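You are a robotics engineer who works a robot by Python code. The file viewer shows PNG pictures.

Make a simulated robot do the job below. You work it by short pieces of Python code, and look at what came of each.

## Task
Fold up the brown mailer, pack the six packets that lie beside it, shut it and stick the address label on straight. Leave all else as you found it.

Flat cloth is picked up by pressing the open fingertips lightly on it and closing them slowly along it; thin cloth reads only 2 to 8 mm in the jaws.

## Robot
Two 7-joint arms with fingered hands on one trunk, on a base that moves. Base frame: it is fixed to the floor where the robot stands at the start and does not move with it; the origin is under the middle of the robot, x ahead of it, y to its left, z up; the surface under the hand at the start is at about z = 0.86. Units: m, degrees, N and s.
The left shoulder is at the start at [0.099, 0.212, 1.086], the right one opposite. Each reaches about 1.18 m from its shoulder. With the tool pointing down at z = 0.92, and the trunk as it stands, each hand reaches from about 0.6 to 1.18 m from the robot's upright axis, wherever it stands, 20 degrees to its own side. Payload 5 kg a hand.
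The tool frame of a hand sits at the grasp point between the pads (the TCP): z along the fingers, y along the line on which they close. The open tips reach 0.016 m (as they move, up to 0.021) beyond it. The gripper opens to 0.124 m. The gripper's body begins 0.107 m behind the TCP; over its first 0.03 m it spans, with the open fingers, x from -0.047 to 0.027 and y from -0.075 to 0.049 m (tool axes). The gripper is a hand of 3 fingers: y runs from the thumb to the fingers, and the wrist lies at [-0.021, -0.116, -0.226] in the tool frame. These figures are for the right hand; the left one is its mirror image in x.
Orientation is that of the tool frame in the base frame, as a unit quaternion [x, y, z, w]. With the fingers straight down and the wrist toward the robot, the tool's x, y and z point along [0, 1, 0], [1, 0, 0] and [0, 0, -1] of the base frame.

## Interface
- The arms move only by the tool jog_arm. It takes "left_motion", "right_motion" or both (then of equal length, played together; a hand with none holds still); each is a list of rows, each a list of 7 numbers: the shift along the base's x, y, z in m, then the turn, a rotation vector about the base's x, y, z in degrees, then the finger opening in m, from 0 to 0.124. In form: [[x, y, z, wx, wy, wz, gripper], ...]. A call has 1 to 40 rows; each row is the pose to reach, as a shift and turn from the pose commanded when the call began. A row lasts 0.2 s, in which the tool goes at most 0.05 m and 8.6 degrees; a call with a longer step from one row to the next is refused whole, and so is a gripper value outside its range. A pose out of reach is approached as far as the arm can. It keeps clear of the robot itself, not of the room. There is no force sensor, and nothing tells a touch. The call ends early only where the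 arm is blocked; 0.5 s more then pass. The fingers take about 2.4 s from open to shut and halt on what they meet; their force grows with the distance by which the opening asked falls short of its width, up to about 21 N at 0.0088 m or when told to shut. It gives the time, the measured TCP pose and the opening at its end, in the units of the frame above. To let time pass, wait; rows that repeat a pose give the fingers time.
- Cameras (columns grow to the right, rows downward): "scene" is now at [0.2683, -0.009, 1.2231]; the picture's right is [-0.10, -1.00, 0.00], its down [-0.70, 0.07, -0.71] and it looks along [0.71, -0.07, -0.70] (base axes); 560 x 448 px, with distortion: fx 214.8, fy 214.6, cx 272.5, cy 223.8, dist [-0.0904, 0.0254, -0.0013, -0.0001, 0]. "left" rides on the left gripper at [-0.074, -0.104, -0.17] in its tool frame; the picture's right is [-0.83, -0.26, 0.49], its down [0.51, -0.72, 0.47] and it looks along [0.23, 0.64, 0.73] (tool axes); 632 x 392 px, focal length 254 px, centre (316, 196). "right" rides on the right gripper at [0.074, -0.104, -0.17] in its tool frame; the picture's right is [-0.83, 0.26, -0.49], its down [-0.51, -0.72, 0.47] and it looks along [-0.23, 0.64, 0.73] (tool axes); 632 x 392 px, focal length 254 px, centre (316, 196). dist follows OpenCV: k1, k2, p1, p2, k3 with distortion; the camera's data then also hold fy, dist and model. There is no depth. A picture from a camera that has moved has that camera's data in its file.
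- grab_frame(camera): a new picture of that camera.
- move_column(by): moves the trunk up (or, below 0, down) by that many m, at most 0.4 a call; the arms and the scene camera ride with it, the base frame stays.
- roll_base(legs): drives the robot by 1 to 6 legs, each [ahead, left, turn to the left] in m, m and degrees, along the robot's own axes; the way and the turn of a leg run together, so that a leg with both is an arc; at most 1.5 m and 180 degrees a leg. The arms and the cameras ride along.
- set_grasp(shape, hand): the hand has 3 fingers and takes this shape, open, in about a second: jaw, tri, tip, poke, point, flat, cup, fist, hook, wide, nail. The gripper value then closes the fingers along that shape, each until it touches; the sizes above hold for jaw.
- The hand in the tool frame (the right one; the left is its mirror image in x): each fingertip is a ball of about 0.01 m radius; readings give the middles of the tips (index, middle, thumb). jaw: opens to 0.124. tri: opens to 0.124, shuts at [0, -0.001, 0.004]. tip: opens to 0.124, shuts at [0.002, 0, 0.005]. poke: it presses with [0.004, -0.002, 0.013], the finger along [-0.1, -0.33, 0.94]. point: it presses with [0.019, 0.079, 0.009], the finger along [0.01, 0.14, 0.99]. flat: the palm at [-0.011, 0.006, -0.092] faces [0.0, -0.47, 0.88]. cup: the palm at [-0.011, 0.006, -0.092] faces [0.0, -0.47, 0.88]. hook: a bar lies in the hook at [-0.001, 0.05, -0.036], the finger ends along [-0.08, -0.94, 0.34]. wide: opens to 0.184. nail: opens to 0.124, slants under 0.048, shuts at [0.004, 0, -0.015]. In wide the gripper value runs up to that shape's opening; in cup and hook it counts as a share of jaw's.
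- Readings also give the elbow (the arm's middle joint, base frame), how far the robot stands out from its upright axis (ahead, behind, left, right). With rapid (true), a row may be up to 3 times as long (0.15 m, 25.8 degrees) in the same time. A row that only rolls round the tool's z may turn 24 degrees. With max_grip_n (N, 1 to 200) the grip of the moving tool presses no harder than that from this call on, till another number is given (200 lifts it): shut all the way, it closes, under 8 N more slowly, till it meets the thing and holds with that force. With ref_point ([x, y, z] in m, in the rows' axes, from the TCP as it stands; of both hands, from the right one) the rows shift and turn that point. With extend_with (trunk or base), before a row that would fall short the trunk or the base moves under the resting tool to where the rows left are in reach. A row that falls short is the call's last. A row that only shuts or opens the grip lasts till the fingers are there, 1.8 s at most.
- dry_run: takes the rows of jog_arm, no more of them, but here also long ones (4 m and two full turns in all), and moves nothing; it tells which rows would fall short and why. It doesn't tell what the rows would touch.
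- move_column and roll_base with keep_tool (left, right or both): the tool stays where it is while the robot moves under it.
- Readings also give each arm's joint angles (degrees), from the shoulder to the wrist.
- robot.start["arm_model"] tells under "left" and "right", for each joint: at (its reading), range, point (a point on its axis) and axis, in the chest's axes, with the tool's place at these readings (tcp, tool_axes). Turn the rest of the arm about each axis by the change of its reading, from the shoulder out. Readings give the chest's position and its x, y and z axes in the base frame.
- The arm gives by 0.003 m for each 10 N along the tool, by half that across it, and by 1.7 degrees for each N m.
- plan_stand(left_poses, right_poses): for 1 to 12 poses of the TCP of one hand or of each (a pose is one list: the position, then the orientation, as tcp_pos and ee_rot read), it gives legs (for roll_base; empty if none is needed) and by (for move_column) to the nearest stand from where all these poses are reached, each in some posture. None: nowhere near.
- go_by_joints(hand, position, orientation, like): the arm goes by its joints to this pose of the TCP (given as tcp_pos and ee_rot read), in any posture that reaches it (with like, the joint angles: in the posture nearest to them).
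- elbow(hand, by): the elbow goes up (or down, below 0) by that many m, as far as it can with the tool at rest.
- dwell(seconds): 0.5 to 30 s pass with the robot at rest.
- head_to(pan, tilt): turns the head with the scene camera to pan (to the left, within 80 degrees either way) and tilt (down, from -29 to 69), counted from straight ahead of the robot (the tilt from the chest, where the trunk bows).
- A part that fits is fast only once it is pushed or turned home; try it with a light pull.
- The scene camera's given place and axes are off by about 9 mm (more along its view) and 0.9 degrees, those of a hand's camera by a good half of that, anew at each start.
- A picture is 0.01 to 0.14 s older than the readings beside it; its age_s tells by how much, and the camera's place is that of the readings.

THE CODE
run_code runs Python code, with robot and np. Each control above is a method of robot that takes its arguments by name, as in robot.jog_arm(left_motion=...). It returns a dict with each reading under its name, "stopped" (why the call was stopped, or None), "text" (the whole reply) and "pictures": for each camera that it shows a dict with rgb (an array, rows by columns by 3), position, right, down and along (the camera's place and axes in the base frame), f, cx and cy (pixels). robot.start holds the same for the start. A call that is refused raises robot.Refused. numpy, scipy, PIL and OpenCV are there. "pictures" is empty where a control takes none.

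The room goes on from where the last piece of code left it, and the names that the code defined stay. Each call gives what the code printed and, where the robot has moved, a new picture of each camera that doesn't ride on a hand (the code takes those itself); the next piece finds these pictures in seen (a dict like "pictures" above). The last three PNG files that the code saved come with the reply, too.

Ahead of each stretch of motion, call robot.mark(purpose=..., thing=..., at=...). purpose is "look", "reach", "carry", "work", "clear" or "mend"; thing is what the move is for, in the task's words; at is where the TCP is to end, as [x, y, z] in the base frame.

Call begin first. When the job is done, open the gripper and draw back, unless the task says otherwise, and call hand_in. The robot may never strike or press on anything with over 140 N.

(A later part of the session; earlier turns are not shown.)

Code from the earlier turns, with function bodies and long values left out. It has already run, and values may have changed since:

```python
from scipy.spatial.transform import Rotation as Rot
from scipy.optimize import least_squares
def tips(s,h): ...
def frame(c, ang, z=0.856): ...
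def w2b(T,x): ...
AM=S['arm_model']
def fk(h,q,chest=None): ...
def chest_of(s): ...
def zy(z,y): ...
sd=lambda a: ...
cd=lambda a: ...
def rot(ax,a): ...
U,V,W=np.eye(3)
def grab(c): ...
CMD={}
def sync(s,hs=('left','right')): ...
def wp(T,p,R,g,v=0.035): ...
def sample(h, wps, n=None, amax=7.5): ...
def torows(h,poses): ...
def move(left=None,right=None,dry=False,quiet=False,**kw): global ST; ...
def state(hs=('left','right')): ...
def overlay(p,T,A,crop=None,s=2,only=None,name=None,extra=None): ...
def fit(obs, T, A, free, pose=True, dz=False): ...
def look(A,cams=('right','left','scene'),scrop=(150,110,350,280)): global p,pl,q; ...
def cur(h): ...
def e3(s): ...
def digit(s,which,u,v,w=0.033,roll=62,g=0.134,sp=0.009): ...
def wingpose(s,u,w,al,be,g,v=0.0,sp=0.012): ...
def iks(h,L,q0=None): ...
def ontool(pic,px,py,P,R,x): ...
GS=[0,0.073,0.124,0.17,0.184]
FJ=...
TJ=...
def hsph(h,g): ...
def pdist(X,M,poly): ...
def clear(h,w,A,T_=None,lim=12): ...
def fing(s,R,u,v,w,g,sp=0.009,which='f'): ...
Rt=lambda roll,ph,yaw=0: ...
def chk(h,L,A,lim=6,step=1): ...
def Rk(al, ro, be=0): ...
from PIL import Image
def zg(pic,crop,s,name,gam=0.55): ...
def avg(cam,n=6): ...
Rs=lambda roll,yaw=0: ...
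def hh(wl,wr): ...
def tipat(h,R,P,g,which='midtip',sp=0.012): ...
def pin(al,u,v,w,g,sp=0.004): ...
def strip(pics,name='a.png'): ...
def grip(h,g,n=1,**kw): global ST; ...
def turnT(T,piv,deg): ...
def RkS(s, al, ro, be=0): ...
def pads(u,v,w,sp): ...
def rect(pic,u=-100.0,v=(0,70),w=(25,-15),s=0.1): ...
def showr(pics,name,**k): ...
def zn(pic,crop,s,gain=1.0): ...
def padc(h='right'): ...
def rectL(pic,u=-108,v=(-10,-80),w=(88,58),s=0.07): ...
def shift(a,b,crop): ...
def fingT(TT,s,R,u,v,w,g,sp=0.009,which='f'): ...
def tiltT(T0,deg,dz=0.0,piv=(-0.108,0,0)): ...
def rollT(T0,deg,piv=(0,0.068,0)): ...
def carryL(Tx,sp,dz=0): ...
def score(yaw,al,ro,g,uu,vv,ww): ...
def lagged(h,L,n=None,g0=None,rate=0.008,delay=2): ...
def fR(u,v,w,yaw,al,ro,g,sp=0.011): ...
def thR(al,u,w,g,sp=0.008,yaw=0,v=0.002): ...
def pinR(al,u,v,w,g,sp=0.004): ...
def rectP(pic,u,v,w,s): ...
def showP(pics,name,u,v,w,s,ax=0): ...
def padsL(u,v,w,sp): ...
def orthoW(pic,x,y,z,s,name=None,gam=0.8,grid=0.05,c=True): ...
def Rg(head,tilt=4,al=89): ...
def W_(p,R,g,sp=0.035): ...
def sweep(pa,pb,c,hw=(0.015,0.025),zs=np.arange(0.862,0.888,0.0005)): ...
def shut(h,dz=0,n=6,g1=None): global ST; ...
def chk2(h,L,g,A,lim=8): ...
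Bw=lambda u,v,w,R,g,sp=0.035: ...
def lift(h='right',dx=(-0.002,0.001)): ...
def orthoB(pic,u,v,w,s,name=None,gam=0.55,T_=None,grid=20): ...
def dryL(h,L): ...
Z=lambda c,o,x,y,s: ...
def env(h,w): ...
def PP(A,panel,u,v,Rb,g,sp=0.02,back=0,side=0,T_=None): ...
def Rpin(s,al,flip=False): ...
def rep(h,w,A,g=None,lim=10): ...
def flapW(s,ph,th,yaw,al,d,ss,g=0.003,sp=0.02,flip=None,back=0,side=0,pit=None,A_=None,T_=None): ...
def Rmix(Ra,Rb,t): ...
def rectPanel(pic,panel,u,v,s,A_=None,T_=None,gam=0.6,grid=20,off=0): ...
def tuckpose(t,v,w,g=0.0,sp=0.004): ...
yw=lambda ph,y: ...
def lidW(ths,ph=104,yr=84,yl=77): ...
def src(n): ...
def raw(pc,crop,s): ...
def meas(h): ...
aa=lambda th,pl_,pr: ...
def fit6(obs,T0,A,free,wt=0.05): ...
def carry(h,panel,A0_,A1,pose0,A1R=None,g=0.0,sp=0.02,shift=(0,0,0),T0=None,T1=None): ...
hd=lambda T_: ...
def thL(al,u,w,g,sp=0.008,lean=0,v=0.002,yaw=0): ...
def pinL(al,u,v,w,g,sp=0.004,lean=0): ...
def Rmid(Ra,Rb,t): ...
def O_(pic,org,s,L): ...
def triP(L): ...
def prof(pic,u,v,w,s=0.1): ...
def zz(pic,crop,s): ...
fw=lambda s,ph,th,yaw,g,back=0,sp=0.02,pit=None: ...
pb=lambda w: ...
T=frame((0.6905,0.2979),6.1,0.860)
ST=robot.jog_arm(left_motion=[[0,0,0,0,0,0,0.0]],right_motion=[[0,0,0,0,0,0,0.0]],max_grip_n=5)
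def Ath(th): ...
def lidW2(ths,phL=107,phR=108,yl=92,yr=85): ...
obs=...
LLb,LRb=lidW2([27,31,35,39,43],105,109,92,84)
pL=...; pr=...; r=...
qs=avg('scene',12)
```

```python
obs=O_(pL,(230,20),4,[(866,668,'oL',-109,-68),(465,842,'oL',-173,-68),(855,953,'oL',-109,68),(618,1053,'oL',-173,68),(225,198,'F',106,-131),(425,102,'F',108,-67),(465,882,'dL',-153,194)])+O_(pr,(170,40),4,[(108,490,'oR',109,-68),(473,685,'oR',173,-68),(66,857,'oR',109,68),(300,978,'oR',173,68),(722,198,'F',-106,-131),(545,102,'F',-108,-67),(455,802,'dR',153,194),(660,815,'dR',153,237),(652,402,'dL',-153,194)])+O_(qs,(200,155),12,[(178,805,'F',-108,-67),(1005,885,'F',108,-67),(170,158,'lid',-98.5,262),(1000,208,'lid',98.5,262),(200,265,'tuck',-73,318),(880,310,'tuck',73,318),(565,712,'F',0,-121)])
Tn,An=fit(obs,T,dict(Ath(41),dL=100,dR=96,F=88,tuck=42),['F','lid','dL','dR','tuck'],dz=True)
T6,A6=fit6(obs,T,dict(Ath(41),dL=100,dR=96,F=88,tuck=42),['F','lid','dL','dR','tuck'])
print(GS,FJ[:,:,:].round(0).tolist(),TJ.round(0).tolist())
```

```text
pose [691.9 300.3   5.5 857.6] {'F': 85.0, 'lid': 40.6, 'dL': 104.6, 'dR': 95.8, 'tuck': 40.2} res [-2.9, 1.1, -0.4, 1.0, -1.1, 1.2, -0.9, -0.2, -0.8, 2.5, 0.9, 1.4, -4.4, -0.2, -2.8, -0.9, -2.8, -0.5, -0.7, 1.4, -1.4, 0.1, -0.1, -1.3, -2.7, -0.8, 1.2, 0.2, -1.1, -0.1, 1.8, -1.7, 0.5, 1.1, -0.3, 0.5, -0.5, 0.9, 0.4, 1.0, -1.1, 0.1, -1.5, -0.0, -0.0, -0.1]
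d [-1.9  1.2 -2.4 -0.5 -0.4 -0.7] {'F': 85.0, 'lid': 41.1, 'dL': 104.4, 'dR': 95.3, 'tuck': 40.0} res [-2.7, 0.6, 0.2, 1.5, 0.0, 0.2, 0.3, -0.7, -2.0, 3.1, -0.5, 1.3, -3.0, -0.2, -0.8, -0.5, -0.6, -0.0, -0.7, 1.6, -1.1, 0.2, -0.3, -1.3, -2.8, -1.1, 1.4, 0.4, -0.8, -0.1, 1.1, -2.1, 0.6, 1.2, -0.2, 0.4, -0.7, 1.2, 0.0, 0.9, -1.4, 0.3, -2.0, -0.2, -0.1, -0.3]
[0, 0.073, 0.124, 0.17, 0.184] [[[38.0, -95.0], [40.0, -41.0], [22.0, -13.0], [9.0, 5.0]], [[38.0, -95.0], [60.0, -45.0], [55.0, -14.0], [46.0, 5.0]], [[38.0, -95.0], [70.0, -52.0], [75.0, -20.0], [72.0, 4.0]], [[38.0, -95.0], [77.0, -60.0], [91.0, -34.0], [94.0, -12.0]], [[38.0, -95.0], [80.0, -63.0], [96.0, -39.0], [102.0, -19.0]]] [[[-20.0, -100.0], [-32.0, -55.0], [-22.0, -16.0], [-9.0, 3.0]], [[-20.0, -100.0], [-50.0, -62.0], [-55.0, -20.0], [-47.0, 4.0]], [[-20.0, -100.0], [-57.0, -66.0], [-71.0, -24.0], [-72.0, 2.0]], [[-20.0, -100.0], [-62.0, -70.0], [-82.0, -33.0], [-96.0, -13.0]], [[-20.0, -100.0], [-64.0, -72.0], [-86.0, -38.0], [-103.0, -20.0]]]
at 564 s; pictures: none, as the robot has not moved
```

```python
T=frame((0.6915,0.3003),5.5,0.8595);A=dict(Ath(40.2),dL=91,dR=95,F=85.5,tuck=40)
from scipy.optimize import brentq
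Rstd=lambda p,yaw=0:rot(W,yaw)@zy(np.array([0,cd(p),-sd(p)]),np.array([0,sd(p),cd(p)]))
HG=np.array([67.8,65.5]);LLEN=130.
def lidgeo(th,tau):
    a=np.array([-sd(th),cd(th)]);b=np.array([cd(th),sd(th)]);c=HG+LLEN*a
    t=np.array([-sd(th+tau),cd(th+tau)]);n=np.array([cd(th+tau),sd(th+tau)]);return a,b,c,t,n
def tipsYZ(g): return np.array([np.interp(g,GS,FJ[:,3,k]) for k in (0,1)])+[1,0],np.array([np.interp(g,GS,TJ[:,3,k]) for k in (0,1)])-[1.5,0]
def CG(th,tau,d,g,pitch=None,fgap=None,gap=0,u=0.003,sp=0.006,info=False):
    a,b,c,t,n=lidgeo(th,tau);tc=c+d*t+(11.5+gap)*n;f,tt=tipsYZ(g)
    fc=lambda p:tc+(f-tt)[0]*np.array([sd(p),cd(p)])+(f-tt)[1]*np.array([cd(p),-sd(p)])
    if pitch is None: pitch=brentq(lambda p:(fc(p)-c)@b-11.5-fgap,max(20,100-th-0.0),150)
    R=Rstd(pitch);P=np.array([u*1000,tc[0],tc[1]])-R@[0,tt[0],tt[1]]
    if info: print('th',th,'tau',tau,'pitch',round(pitch),'thumb',tc.round(),'finger',fc(pitch).round(),'s',round((fc(pitch)-HG)@a),'fgap',round((fc(pitch)-c)@b-11.5,1),'tip',(c+56*t).round())
    return wp(T,P/1000,R,g,sp)
K=[CG(40,40,35,0.030,95,gap=2,info=True),CG(42,60,33,0.030,91,info=True),CG(45,80,31,0.030,83,info=True),CG(48,98,29,0.030,fgap=1,info=True),CG(52,110,27,0.030,fgap=-1,info=True),CG(62,110,26.5,0.030,fgap=-1,info=True),CG(72,108,26,0.030,fgap=-1,info=True)]
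cl,Rl=cur('left');R0_=Rstd(95)
LL=[wp(T,cl+[-0.003,-0.003,0],Rl,0.022,0.003),wp(T,cl+[-0.008,-0.045,0.004],Rmid(Rl,R0_,0.03),0.026,0.014),wp(T,(-0.088,-0.105,0.135),Rmid(Rl,R0_,0.25),0.028,0.02),wp(T,(-0.06,-0.098,0.195),Rmid(Rl,R0_,0.55),0.03,0.022),wp(T,(-0.015,-0.05,0.215),Rmid(Rl,R0_,0.9),0.03,0.02),K[0][:3]+(0.01,)]
chk('left',LL,A,lim=6)
n=sample('left',LL);P=sample('left',LL,n);print([hh(w,CMD['right'])[2] for w in P]);iks('left',P[::3]+K)
r=move(left=LL+K[1:],dry=True)
```

```text
th 40 tau 40 pitch 95 thumb [-48. 184.] finger [  3. 178.] s 128 fgap 11.5 tip [-71. 175.]
th 42 tau 60 pitch 91 thumb [-54. 166.] finger [ -3. 164.] s 120 fgap 2.1 tip [-74. 150.]
th 45 tau 80 pitch 83 thumb [-56. 149.] finger [ -5. 154.] s 114 fgap -0.6 tip [-70. 125.]
th 48 tau 98 pitch 74 thumb [-55. 135.] finger [ -5. 148.] s 109 fgap 1.0 tip [-60. 106.]
th 52 tau 110 pitch 75 thumb [-54. 123.] finger [ -4. 135.] s 99 fgap -1.0 tip [-52.  92.]
th 62 tau 110 pitch 66 thumb [-62. 102.] finger [-14. 121.] s 99 fgap -1.0 tip [-55.  71.]
th 72 tau 108 pitch 57 thumb [-67.  80.] finger [-23. 106.] s 99 fgap -1.0 tip [-56.  50.]
0 [-88. -26. 106.] {'dL': ('thtip', -6)}
1 [-89. -27. 106.] {'dL': ('thtip', 1)}
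2 [-91. -40. 107.] {'dL': ('thtip', 4)}
9 [ -81. -103.  150.] {'tuck': ('midtip', 2)}
10 [ -75. -102.  162.] {'tuck': ('midtip', -4)}
11 [ -70. -100.  174.] {'tuck': ('idxtip', 2)}
12 [-64. -99. 187.] {'tuck': ('idxtip', 3)}
23 [  3. -22. 186.] {'tuck': ('thtip', 3)}
[73, 72, 73, 75, 78, 74, 70, 68, 68, 70, 76, 84, 90, 92, 89, 87, 86, 85, 86, 84, 77, 70, 64, 57]
[ 64.  51. -42. 120.  50. -19. -75.] 0.0 0.0 elb [0.04 0.68 0.92] wrist(box) [-165. -206.  148.]
[ 59.  51. -37. 124.  47. -21. -70.] 0.0 0.0 elb [0.02 0.68 0.91] wrist(box) [-167. -234.  152.]
[ 52.  44. -26. 132.  35. -39. -53.] 0.0 0.0 elb [0.01 0.64 0.86] wrist(box) [-144. -271.  184.]
[ 57.  34. -23. 137.  27. -66. -33.] 0.0 0.0 elb [0.08 0.59 0.83] wrist(box) [-106. -279.  243.]
[ 68.  23. -24. 135.  23. -91. -16.] 0.0 0.0 elb [0.19 0.54 0.84] wrist(box) [ -71. -255.  313.]
[  85.   27.  -37.  126.   31. -101.   13.] 0.0 0.0 elb [0.26 0.58 0.95] wrist(box) [ -43. -204.  359.]
[ 102.   30.  -52.  114.   48. -101.   40.] 0.0 0.0 elb [0.29 0.62 1.06] wrist(box) [ -27. -143.  393.]
[ 104.   28.  -55.  109.   52. -100.   46.] 0.0 0.0 elb [0.3  0.61 1.07] wrist(box) [ -21. -109.  384.]
[ 104.   27.  -55.  105.   53. -100.   49.] 0.0 0.0 elb [0.31 0.6  1.07] wrist(box) [-18. -88. 374.]
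[102.  29. -56. 109.  49. -97.  51.] 0.0 0.0 elb [0.3  0.61 1.05] wrist(box) [ -18. -107.  352.]
[ 98.  31. -57. 115.  41. -92.  53.] 0.0 0.0 elb [0.27 0.62 1.03] wrist(box) [ -18. -135.  326.]
[ 95.  34. -58. 120.  31. -87.  56.] 0.0 0.0 elb [0.25 0.63 1.01] wrist(box) [ -18. -161.  297.]
[ 94.  34. -58. 119.  32. -87.  55.] 0.0 0.0 elb [0.25 0.63 1.01] wrist(box) [ -18. -155.  288.]
[ 89.  36. -60. 125.  20. -81.  59.] 0.0 0.0 elb [0.22 0.64 0.98] wrist(box) [ -18. -188.  248.]
[ 84.  39. -62. 128.   6. -75.  63.] 0.0 0.0 elb [0.19 0.64 0.95] wrist(box) [ -18. -215.  204.]
39 rows: every row is in reach
left fingertips at the last pose, as now bent (base frame): [[0.656, 0.285, 0.957], [0.652, 0.309, 0.957], [0.636, 0.292, 0.947]]
at 564 s; pictures: scene
```

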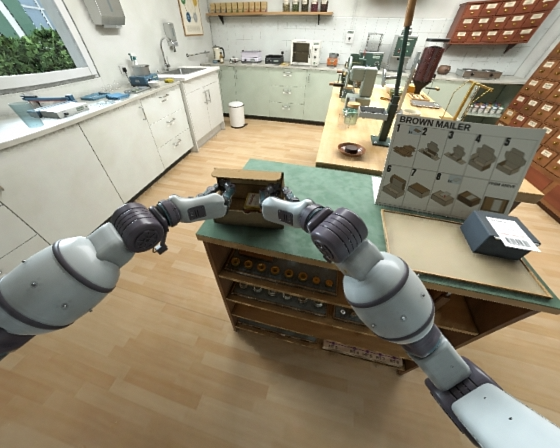

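```python
LL=[wp(T,cl+[-0.003,-0.003,0],Rl,0.022,0.003),wp(T,cl+[-0.008,-0.05,0.004],Rmid(Rl,R0_,0.03),0.026,0.016),wp(T,(-0.088,-0.118,0.135),Rmid(Rl,R0_,0.25),0.028,0.025),wp(T,(-0.06,-0.112,0.197),Rmid(Rl,R0_,0.55),0.03,0.025),wp(T,(-0.015,-0.052,0.215),Rmid(Rl,R0_,0.9),0.03,0.022),K[0][:3]+(0.01,)]
chk('left',LL,A,lim=7)
cr,Rr=cur('right');Rb=rot(W,-7)@RkS(1,78,90)
def back(u,v,w,g=0.04,sp=0.01):
    f,tt=tipsYZ(g);return wp(T,np.array([u,v,w])-Rb@[0.0085,f[0]/1000,f[1]/1000],Rb,g,sp)
LR=[wp(T,cr+[0.004,-0.003,0.002],Rr,0.022,0.003),wp(T,cr+[0.010,-0.05,0.006],Rmid(Rr,Rb,0.05),0.026,0.016),wp(T,(0.15,-0.062,0.125),Rmid(Rr,Rb,0.3),0.03,0.025),wp(T,(0.165,0.04,0.12),Rmid(Rr,Rb,0.7),0.036,0.035),wp(T,(0.09,0.112,0.105),Rmid(Rr,Rb,0.95),0.04,0.035),back(-0.02,0.100,0.066,sp=0.025),back(-0.028,0.0815,0.056,sp=0.006)]
A3=dict(A,dR=91);print('right');chk('right',LR,A3,lim=7)
n=sample('right',LR);P=sample('right',LR,n);print([hh(K[0],w)[2] for w in P],[hh(k,LR[-1])[2] for k in K]);iks('right',P[::2]);print(min(env('right',w)['board'][1] for w in P))
nm_,C_,r_=hsph('right',0.04);X=w2b(T,LR[-1][0]+C_@LR[-1][1].T)*1000;print([X[nm_.index(k)].round() for k in ('idxtip','midtip','thtip','cam')])
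r=move(right=LR,dry=True)
```

```text
0 [-88. -26. 106.] {'dL': ('thtip', -6)}
1 [-89. -27. 106.] {'dL': ('thtip', 1)}
2 [-91. -42. 107.] {'dL': ('thtip', 4)}
23 [  3. -22. 186.] {'tuck': ('thtip', 3)}
right
0 [ 92. -24. 108.] {'dR': ('thtip', -3)}
1 [ 94. -25. 109.] {'dR': ('thtip', 5)}
21 [ 6. 91. 57.] {'B': ('th2', 5), 'lid': ('th2', 5)}
22 [ 3. 86. 55.] {'B': ('th2', 0), 'lid': ('th2', 0)}
[57, 56, 60, 66, 71, 77, 85, 92, 88, 87, 85, 88, 81, 69, 64, 63, 56, 51, 46, 42, 38, 35, 32] [32, 33, 38, 44, 40, 58, 76]
[  40.    1.   -8.  131. -154.   60.   77.] 0.0 0.0 elb [ 0.2  -0.09  0.71] wrist(box) [ 186. -193.  157.]
[  38.   -8.   -3.  133. -154.   66.   69.] 0.0 0.0 elb [ 0.16 -0.02  0.72] wrist(box) [ 190. -209.  163.]
[  37.   -8.   -4.  137. -156.   70.   72.] 0.1 0.0 elb [ 0.15 -0.03  0.71] wrist(box) [ 194. -237.  173.]
[  45.    2.   -3.  137. -150.   83.   94.] 0.0 0.0 elb [ 0.24 -0.09  0.73] wrist(box) [ 230. -214.  216.]
[  54.    2.    2.  131. -144.   95.  104.] 0.0 0.0 elb [ 0.31 -0.07  0.75] wrist(box) [ 253. -160.  249.]
[  63.    7.    3.  119. -137.  100.  115.] 0.0 0.0 elb [ 0.38 -0.09  0.79] wrist(box) [264. -82. 268.]
[  70.   12.   -1.  105. -128.  100.  125.] 0.0 0.0 elb [ 0.43 -0.11  0.84] wrist(box) [263.   0. 277.]
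[  78.    9.   -4.   87. -126.  100.  130.] 0.0 0.0 elb [ 0.47 -0.08  0.89] wrist(box) [220.  84. 270.]
[  81.    6.   -5.   80. -127.   98.  132.] 0.0 0.0 elb [ 0.47 -0.05  0.9 ] wrist(box) [178. 109. 250.]
[  80.    3.   -7.   77. -128.   96.  133.] 0.0 0.0 elb [ 0.47 -0.02  0.9 ] wrist(box) [136. 111. 227.]
[  79.    3.   -7.   78. -129.   96.  134.] 0.0 0.0 elb [ 0.46 -0.02  0.89] wrist(box) [128. 103. 220.]
[  78.    2.   -8.   80. -129.   96.  134.] 0.0 0.0 elb [ 0.45 -0.02  0.88] wrist(box) [124.  93. 215.]
999
[array([-27.,  81.,  56.]), array([-24., 106.,  56.]), array([32., 83., 45.]), array([132.,  -4., 204.])]
23 rows: every row is in reach
right fingertips at the last pose, as now bent (base frame): [[0.77, 0.315, 0.912], [0.793, 0.312, 0.912], [0.778, 0.294, 0.909]]
at 564 s; pictures: scene
```

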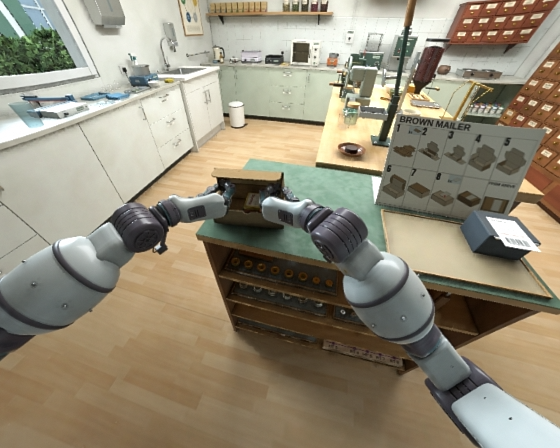

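```python
robot.mark(purpose='reach',thing='tuck flap of the mailer',at=[float(x) for x in K[0][0]])
r=move(left=LL);state(['right'])
look(A,scrop=(170,110,330,250))
```

```text
left t 569.2 tcp(box) [  4.1 -22.8 185.5] err [ 1.1 -1.2 -0.1] [-0.2  0.2 -0.1] w 0.0306 q [91.8, 15.8, -37.3, 105.1, 38.0, -112.4, 36.8] elb [0.3312, 0.5207, 0.976]
   tips(box) [[12.9, 0.8, 178.1], [-12.2, 0.2, 179.7], [4.4, -48.3, 185.5]] tool [[-0.0088, 0.0242, 0.0052], [0.0163, 0.0234, 0.0038], [-0.0003, -0.0254, 0.0023]]
right t 569.2 tcp(box) [ 91.7 -21.2 107. ] err [2.1 0.9 0.3] [-0.1  0.1 -0.4] w 0.002 q [48.5, 27.8, -25.7, 130.4, -163.9, 48.7, 111.5] elb [0.3099, -0.271, 0.7816]
   tips(box) [[83.0, -19.0, 98.6], [81.4, -16.6, 121.6], [102.6, -17.5, 107.4]] tool [[0.0074, 0.0091, 0.0038], [-0.0158, 0.0089, 0.0034], [0.0, -0.0112, 0.0028]]
at 569 s; pictures: scene, a.png, b.png, c.png
```

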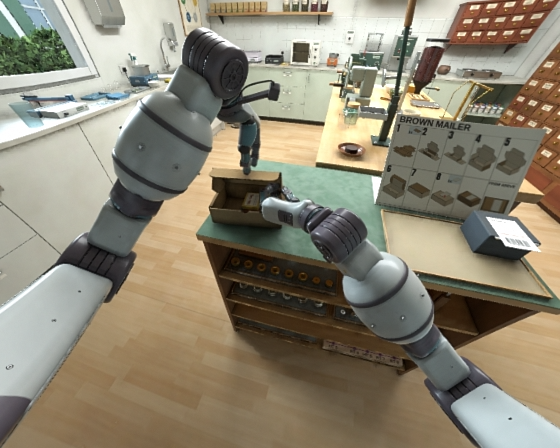

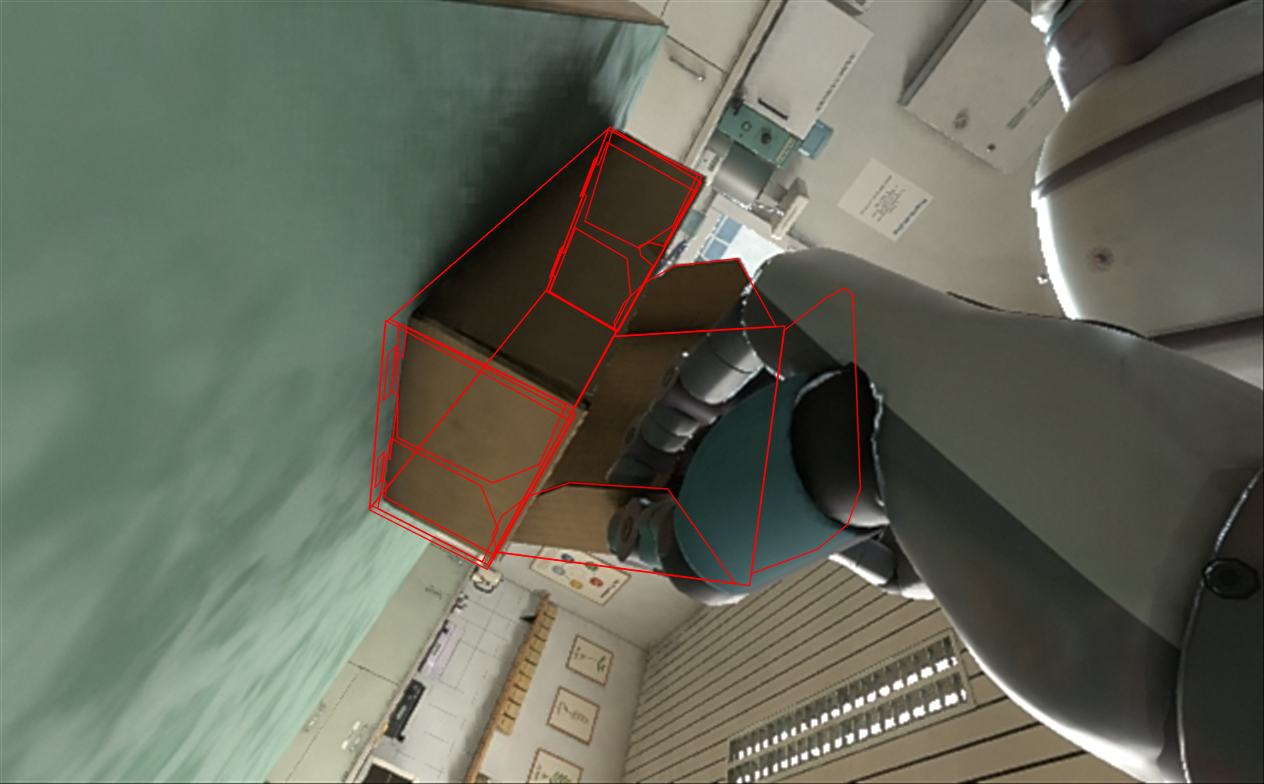

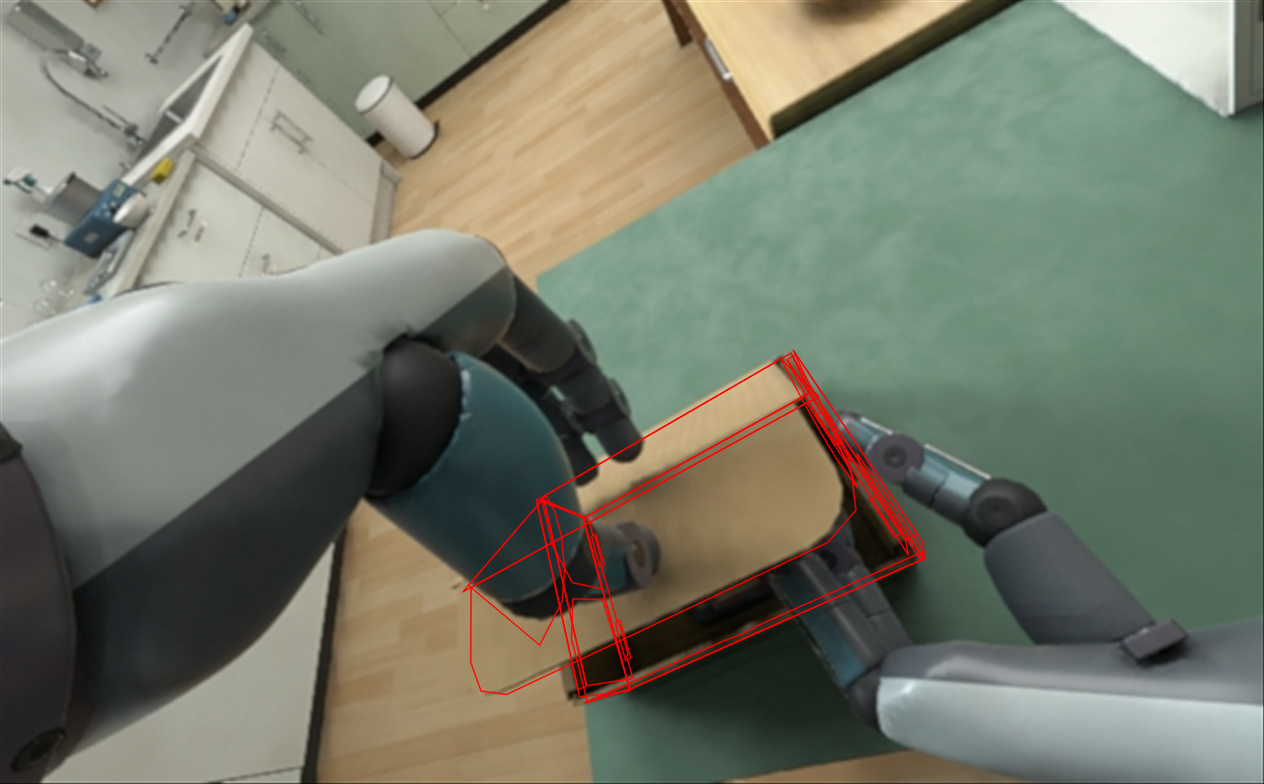

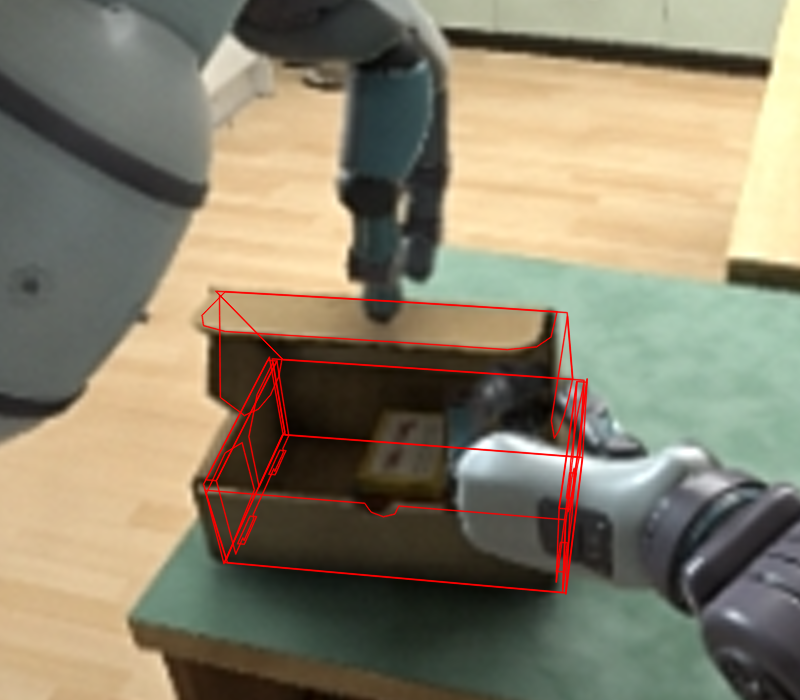

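```python
LR1=LR[:3]+[wp(T,(0.16,-0.01,0.125),Rmid(Rr,Rb,0.55),0.034,0.03)]
robot.mark(purpose='reach',thing='back wall of the mailer, to steady it',at=[float(x) for x in LR[-1][0]])
r=move(right=LR1,max_grip_n=200)
pr=avg('right',6);pL=avg('left',6);qs=avg('scene',8)
Image.fromarray(pr['rgb'].astype('uint8')).resize((1264,784),Image.BICUBIC).save('a.png')
zg(pL,(210,160,480,370),4,'b.png',0.7);zg(qs,(190,150,300,235),10,'c.png',0.6)
```

```text
right t 571.9 tcp(box) [162.1 -11.1 124.4] err [ 2.1 -1.1 -0.6] [-0.1 -0.1 -0. ] w 0.0348 q [63.5, 30.0, -13.1, 122.0, -124.7, 82.0, 131.3] elb [0.4065, -0.261, 0.8462]
   tips(box) [[135.7, -14.7, 119.4], [135.8, 3.3, 132.8], [188.5, -8.2, 118.9]] tool [[0.0074, 0.0257, 0.0046], [-0.015, 0.0268, 0.0051], [-0.0004, -0.0269, 0.0031]]
at 572 s; pictures: scene, a.png, b.png, c.png
```

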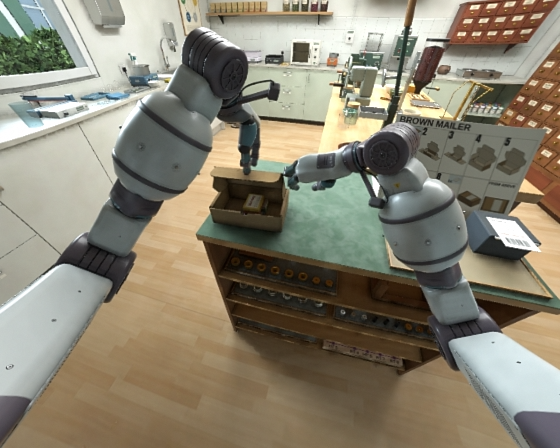

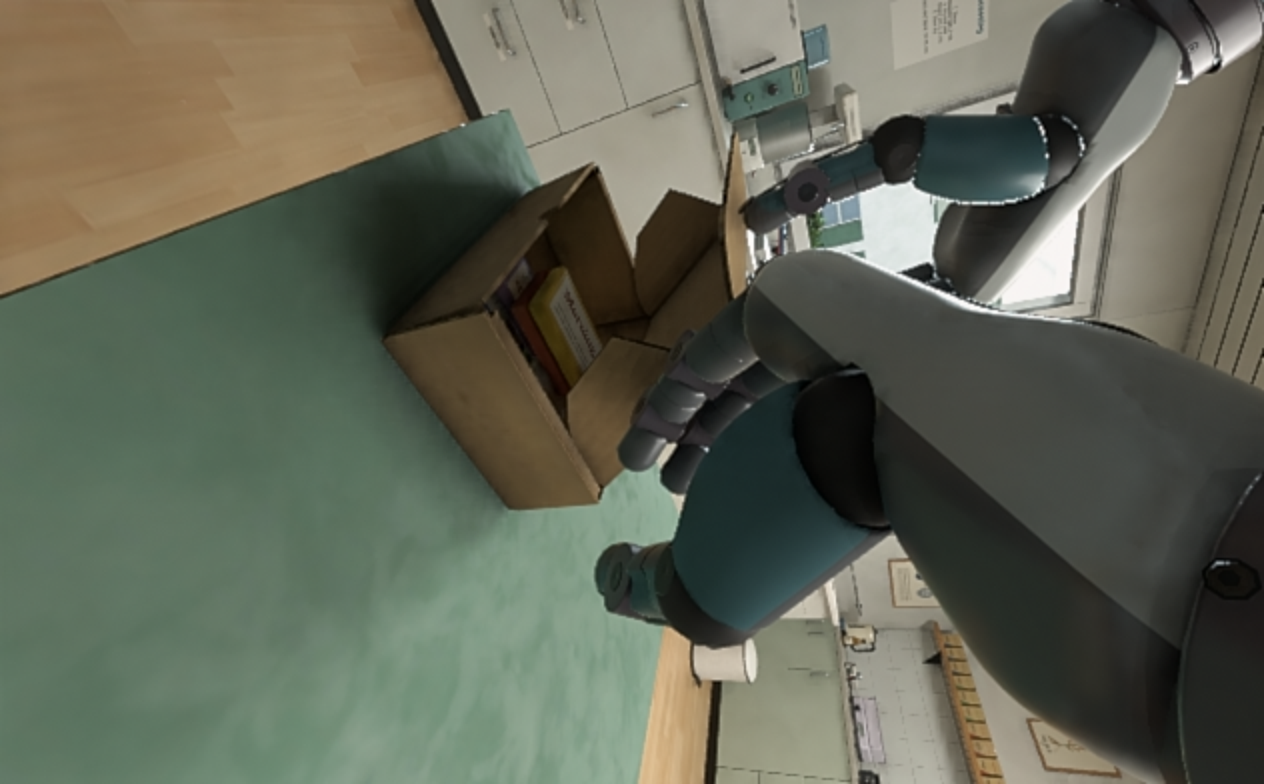

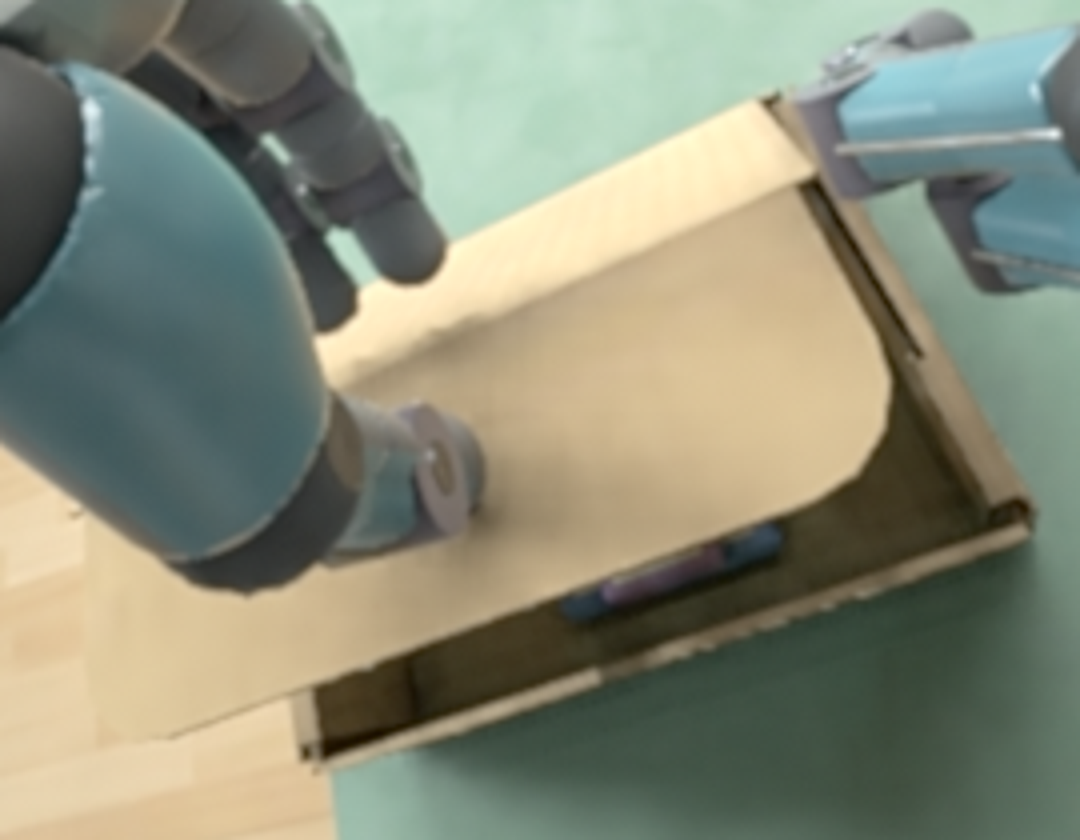

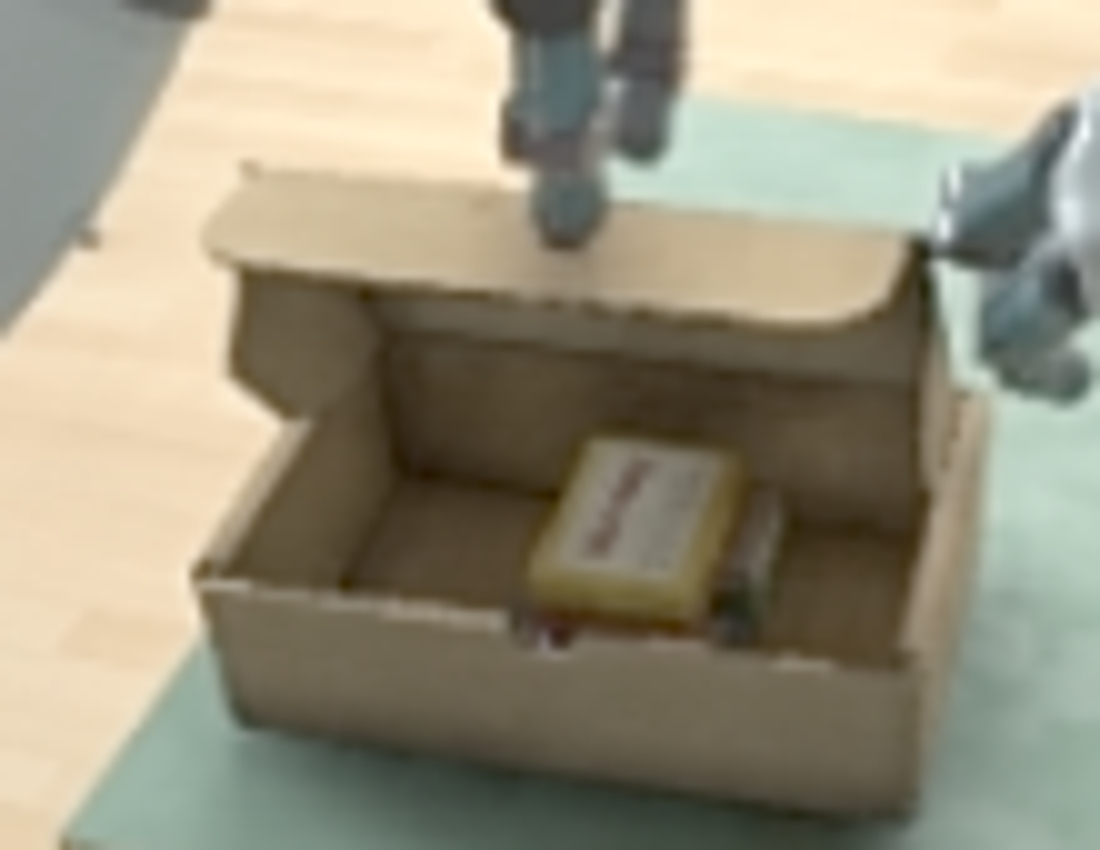

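```python
obs=O_(pr,(0,0),2,[(384,342,'oR',109,-68),(488,314,'oR',173,-68),(510,509,'oR',109,68),(598,503,'oR',173,68),(594,162,'F',-106,-131),(610,337,'dR',153,237),(567,397,'dR',153,194),(671,189,'dL',-153,237),(637,236,'dL',-153,194)])+O_(pL,(210,160),4,[(1032,532,'F',106,-131),(318,768,'F',-106,-131),(815,175,'lid',98.5,262),(72,513,'lid',-98.5,262),(822,494,'tuck',73,318),(170,738,'tuck',-73,318),(785,93,'oR',173,68)])+O_(qs,(190,150),10,[(240,722,'F',-108,-67),(915,820,'F',108,-67),(245,165,'lid',-98.5,262),(200,582,'F',-106,-131),(912,660,'F',106,-131),(240,265,'tuck',-73,318),(825,325,'tuck',73,318)])
Tn,An=fit(obs,T,A,['F','B','lid','dL','dR','tuck'],dz=True)
print(w2b(Tn,tips(ST,'left'))*1000)
```

```text
pose [684.2 299.9   1.4 860.5] {'F': 86.3, 'B': 85.6, 'lid': 42.5, 'dL': 85.7, 'dR': 87.0, 'tuck': 50.1} res [-2.4, -0.2, -1.9, -0.0, 0.5, 1.5, 1.0, 0.5, -0.4, 1.1, 0.6, 2.2, 1.9, -0.5, -1.2, 0.8, 1.1, -0.6, -0.4, -0.3, -0.1, 1.3, 0.1, 0.4, 0.3, 1.3, -0.6, 0.5, -0.1, -0.4, 0.6, -1.1, -0.2, 0.1, -0.1, 0.0, -0.6, -0.6, -0.2, -0.5, -0.1, 1.1, 0.6, 0.2, -2.9, -0.0]
[[ 11.89904945   9.60034361 177.24583097]
 [-13.2945935    8.61359701 177.08247362]
 [  6.87873116 -39.93496876 183.2382622 ]]
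at 572 s; pictures: none, as the robot has not moved
```

```python
T=frame((0.6842,0.2999),1.4,0.860);A=dict(A,F=86.3,B=85.6,lid=42.5,dL=88,dR=88,tuck=50)
def ikE(h,w,zE,q0=None):
    ch=chest_of(ST);rg=np.array(AM[h]['range']);q0=np.clip(np.array(ST[h+'_joint angles'] if q0 is None else q0,float),rg[:,0]+.1,rg[:,1]-.1)
    def f(q):
        p,Rq_,pts=fk(h,q,ch);return np.r_[(p-w[0])*100,Rot.from_matrix(Rq_@w[1].T).as_rotvec()*30,(pts[3][2]-zE)*10]
    r=least_squares(f,q0,bounds=(rg[:,0],rg[:,1]));pts=fk(h,r.x,ch)[2];return r.x,pts,np.linalg.norm(r.fun[:6])
def tabclear(pts):
    S_=np.vstack([np.linspace(pts[3],pts[6],15),np.linspace(pts[1],pts[3],10)]);dx=np.maximum(0,0.535-S_[:,0]);dz=np.maximum(0,S_[:,2]-0.872);return round(np.hypot(dx,dz).min()*1000)
tg=back(-0.028,0.0845,0.056,sp=0.006)
for nm,w in (('now',CMD['right']),('target',tg)):
    for zE in (0.85,0.9,0.95,1.0,1.05,1.1):
        q_,pts,e=ikE('right',w,zE);print(nm,q_.round(),pts[3].round(2),round(e,2),'axis to table',tabclear(pts))
```

```text
now [  64.   31.  -14.  122. -124.   81.  132.] [ 0.41 -0.27  0.85] 0.0 axis to table 89
now [  68.   41.  -23.  122. -121.   72.  138.] [ 0.42 -0.33  0.9 ] 0.0 axis to table 105
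now [  73.   48.  -32.  122. -118.   64.  143.] [ 0.43 -0.37  0.95] 0.0 axis to table 127
now [  80.   54.  -42.  122. -117.   57.  147.] [ 0.44 -0.4   1.  ] 0.0 axis to table 159
now [  89.   58.  -54.  122. -115.   50.  151.] [ 0.45 -0.42  1.05] 0.0 axis to table 198
now [ 100.   61.  -68.  122. -115.   44.  155.] [ 0.45 -0.43  1.1 ] 0.0 axis to table 239
target [  76.   -2.   -2.   84. -137.   98.  135.] [0.43 0.01 0.87] 0.02 axis to table 47
target [  80.   16.  -25.   84. -116.   82.  146.] [ 0.48 -0.12  0.9 ] 0.0 axis to table 50
target [  86.   25.  -40.   84. -104.   71.  150.] [ 0.51 -0.18  0.95] 0.0 axis to table 82
target [ 93.  31. -53.  84. -95.  62. 152.] [ 0.53 -0.21  1.  ] 0.0 axis to table 128
target [101.  35. -66.  84. -87.  55. 152.] [ 0.54 -0.23  1.05] 0.0 axis to table 178
target [109.  37. -79.  84. -79.  47. 151.] [ 0.55 -0.24  1.1 ] 0.0 axis to table 203
at 572 s; pictures: none, as the robot has not moved
```

```python
r=robot.elbow(hand='right',by=0.14);ST=r;print(r['stopped']);sync(r,['right']);CMD['right'][2]=0.034;state(['right'])
cr,Rr=cur('right')
LR=[wp(T,(0.155,0.065,0.118),Rmid(Rr,Rb,0.45),0.036,0.03),wp(T,(0.08,0.122,0.10),Rmid(Rr,Rb,0.9),0.04,0.035),back(-0.02,0.104,0.066,sp=0.025),back(-0.028,0.0845,0.056,sp=0.006)]
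chk('right',LR,A,lim=5);n=sample('right',LR);P=sample('right',LR,n);print([hh(CMD['left'],w)[2] for w in P]);iks('right',P[::3])
r=move(right=LR,dry=True)
if 'every row is in reach' in r['text'] and ST['right_elbow'][2]>0.96:
    r=move(right=LR);look(A,scrop=(170,110,330,250))
```

```text
None
right t 573.6 tcp(box) [162.4   7.7 123.9] err [0. 0. 0.] [0. 0. 0.] w 0.0348 q [77.0, 51.9, -38.1, 122.0, -116.9, 59.6, 145.3] elb [0.4386, -0.3868, 0.9824]
   tips(box) [[136.4, 2.2, 118.8], [135.1, 20.2, 132.2], [190.0, 11.5, 117.9]] tool [[0.0074, 0.0257, 0.0046], [-0.015, 0.0268, 0.0051], [0.0007, -0.0283, 0.0028]]
11 [ 5. 94. 57.] {'B': ('th2', 4), 'lid': ('th2', 4)}
12 [ 3. 89. 55.] {'B': ('th2', -1), 'lid': ('th2', -1)}
[85, 84, 78, 67, 63, 61, 53, 49, 42, 38, 35, 31, 28]
[  79.   50.  -38.  116. -111.   62.  145.] 0.0 0.0 elb [ 0.45 -0.37  0.98] wrist(box) [270. -38. 274.]
[  86.   39.  -39.   95. -101.   70.  145.] 0.0 0.0 elb [ 0.5  -0.29  0.98] wrist(box) [232.  72. 271.]
[ 90.  30. -42.  83. -99.  71. 147.] 0.0 0.0 elb [ 0.52 -0.21  0.98] wrist(box) [168. 118. 245.]
[  89.   27.  -43.   81. -101.   69.  149.] 0.0 0.0 elb [ 0.52 -0.18  0.97] wrist(box) [130. 110. 222.]
[  88.   27.  -44.   83. -102.   69.  151.] 0.0 0.0 elb [ 0.52 -0.19  0.96] wrist(box) [124.  96. 215.]
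13 rows: every row is in reach
right fingertips at the last pose, as now bent (base frame): [[0.77, 0.327, 0.916], [0.792, 0.326, 0.916], [0.772, 0.273, 0.907]]
right t 576.5 tcp(box) [ 3.7 90.9 55.7] err [0.3 1.7 1.1] [ 0.2  0.1 -0.3] w 0.0415 q [88.7, 27.5, -44.6, 83.5, -101.3, 68.1, 151.2] elb [0.5184, -0.1887, 0.9683]
   tips(box) [[-27.5, 86.0, 57.9], [-24.4, 110.2, 57.2], [32.5, 86.9, 45.7]] tool [[0.0089, 0.0301, 0.0042], [-0.0155, 0.03, 0.0049], [0.0004, -0.0305, 0.0037]]
at 577 s; pictures: scene, a.png, b.png, c.png
```

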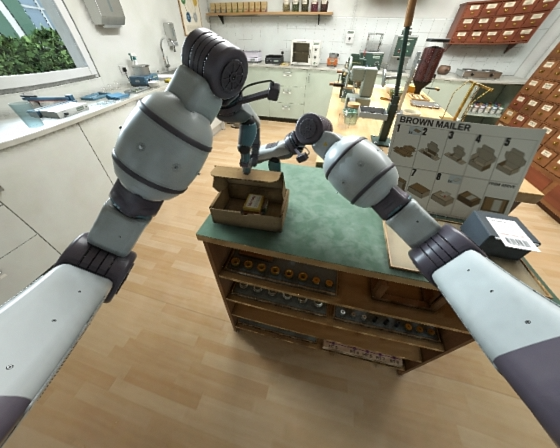

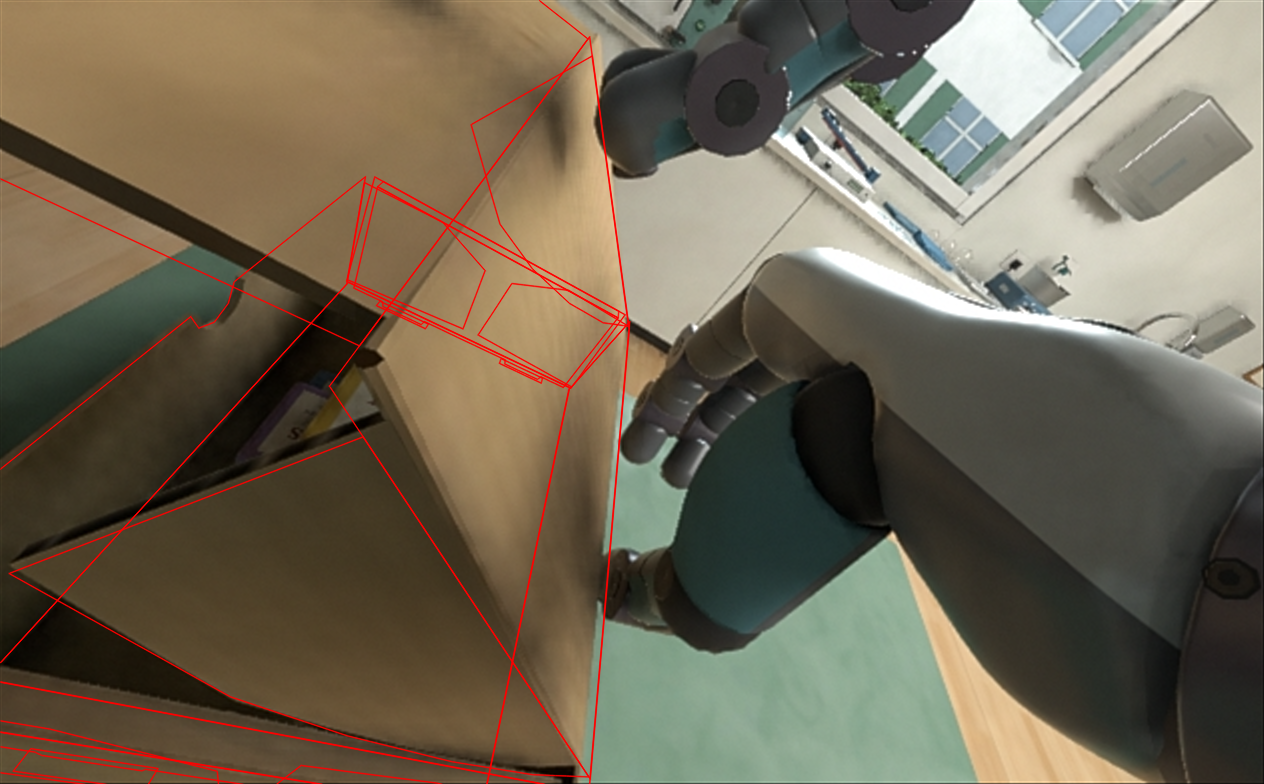

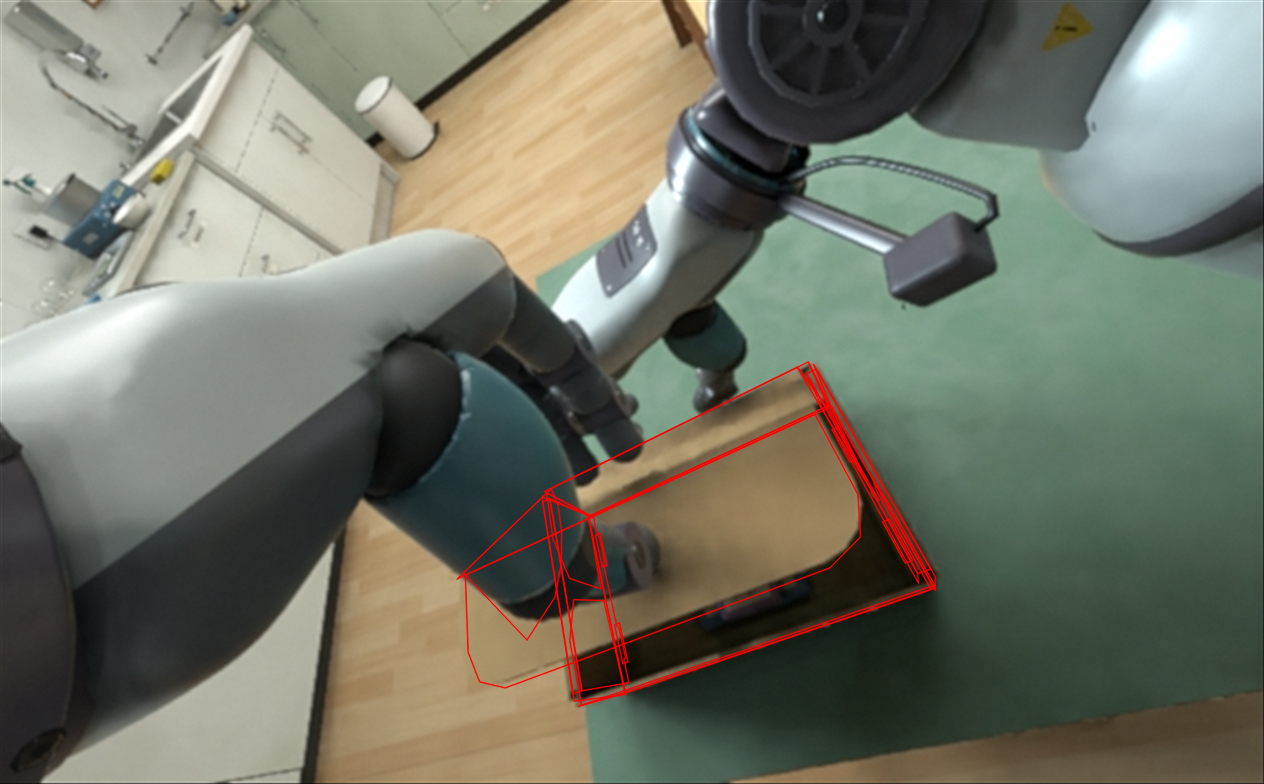

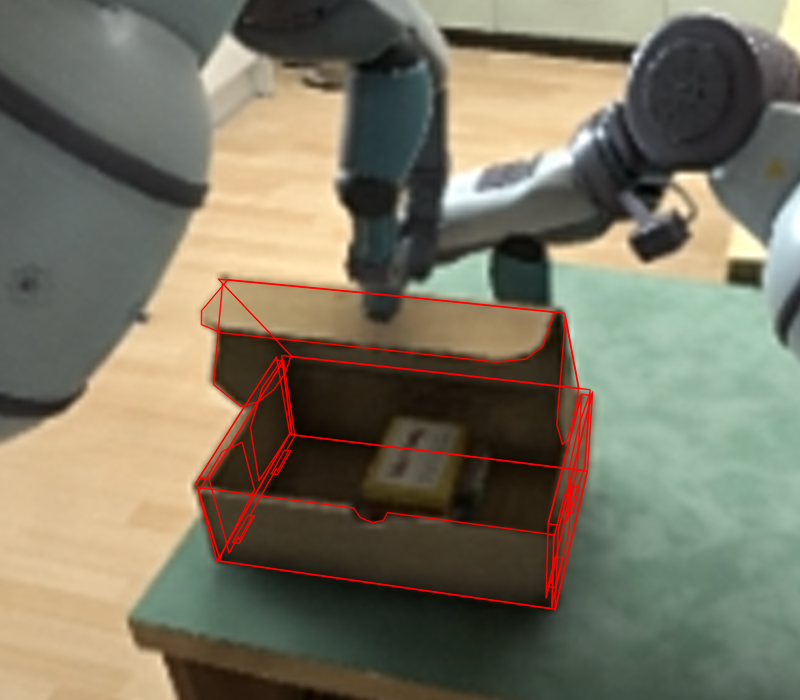

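```python
HG=np.array([71.3,65.3])
K=[CG(39,55,33,0.030,93,info=True,sp=0.004),CG(42,70,32,0.030,89,info=True),CG(45,85,30,0.030,82,info=True),CG(48,99,28,0.030,fgap=0.5,info=True),CG(52,112,27,0.030,fgap=-1,info=True),CG(58,112,27,0.030,fgap=-1,info=True)]
RRb=[back(-0.028,0.0812,0.056,sp=0.002)]+[back(-0.028,0.0812,0.056,sp=0.002)]
print([hh(k,RRb[-1])[2] for k in K])
r=move(left=K,dry=True)
if 'every row is in reach' in r['text']:
    robot.mark(purpose='work',thing='tuck flap of the mailer',at=[float(x) for x in K[-1][0]])
    n=sample('left',K);PL=sample('left',K,n);c0=CMD['right'];PR=[(c0[0]+(RRb[0][0]-c0[0])*min(1,(i+1)/2),RRb[0][1],0.04) for i in range(n)]
    ST=r=robot.jog_arm(left_motion=torows('left',PL),right_motion=torows('right',PR));CMD['left']=list(PL[-1]);CMD['right']=list(PR[-1]);print(r['stopped']);state()
    A.update(lid=62,tuck=105);look(A,scrop=(170,110,330,250))
```

```text
th 39 tau 55 pitch 93 thumb [-44. 175.] finger [  7. 171.] s 123 fgap 5.1 tip [-66. 162.]
th 42 tau 70 pitch 89 thumb [-50. 161.] finger [  2. 160.] s 117 fgap 0.1 tip [-68. 141.]
th 45 tau 85 pitch 82 thumb [-51. 147.] finger [  0. 152.] s 112 fgap -0.4 tip [-64. 121.]
th 48 tau 99 pitch 76 thumb [-50. 135.] finger [  0. 146.] s 107 fgap 0.5 tip [-56. 105.]
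th 52 tau 112 pitch 75 thumb [-50. 123.] finger [  0. 134.] s 98 fgap -1.0 tip [-47.  92.]
th 58 tau 112 pitch 69 thumb [-55. 110.] finger [ -6. 126.] s 98 fgap -1.0 tip [-49.  79.]
[26, 29, 34, 37, 36, 47]
12 rows: every row is in reach
left fingertips at the last pose, as now bent (base frame): [[0.677, 0.288, 0.986], [0.677, 0.313, 0.986], [0.63, 0.295, 0.97]]
None
left t 579.3 tcp(box) [  1.3 -34.1 122.9] err [-1.7 -2.4  0.9] [-0.   0.1  0.2] w 0.0298 q [78.5, 28.9, -43.3, 123.6, 22.5, -85.7, 41.6] elb [0.2176, 0.5873, 0.9076]
   tips(box) [[10.0, -9.6, 126.5], [-15.2, -8.9, 126.7], [1.0, -56.1, 111.4]] tool [[-0.0088, 0.0242, 0.0052], [0.0164, 0.025, 0.0054], [0.0003, -0.0246, 0.003]]
right t 579.3 tcp(box) [ 2.5 87.9 56.5] err [-0.9  2.   1.9] [ 0.1 -0.  -0.3] w 0.0383 q [88.7, 27.6, -44.6, 84.0, -101.3, 68.2, 151.6] elb [0.5186, -0.1904, 0.9671]
   tips(box) [[-26.6, 83.6, 57.2], [-23.9, 106.8, 57.6], [29.3, 85.4, 47.5]] tool [[0.0079, 0.0279, 0.0052], [-0.0154, 0.0282, 0.0049], [-0.0009, -0.0281, 0.0032]]
at 580 s; pictures: scene, a.png, b.png, c.png
```

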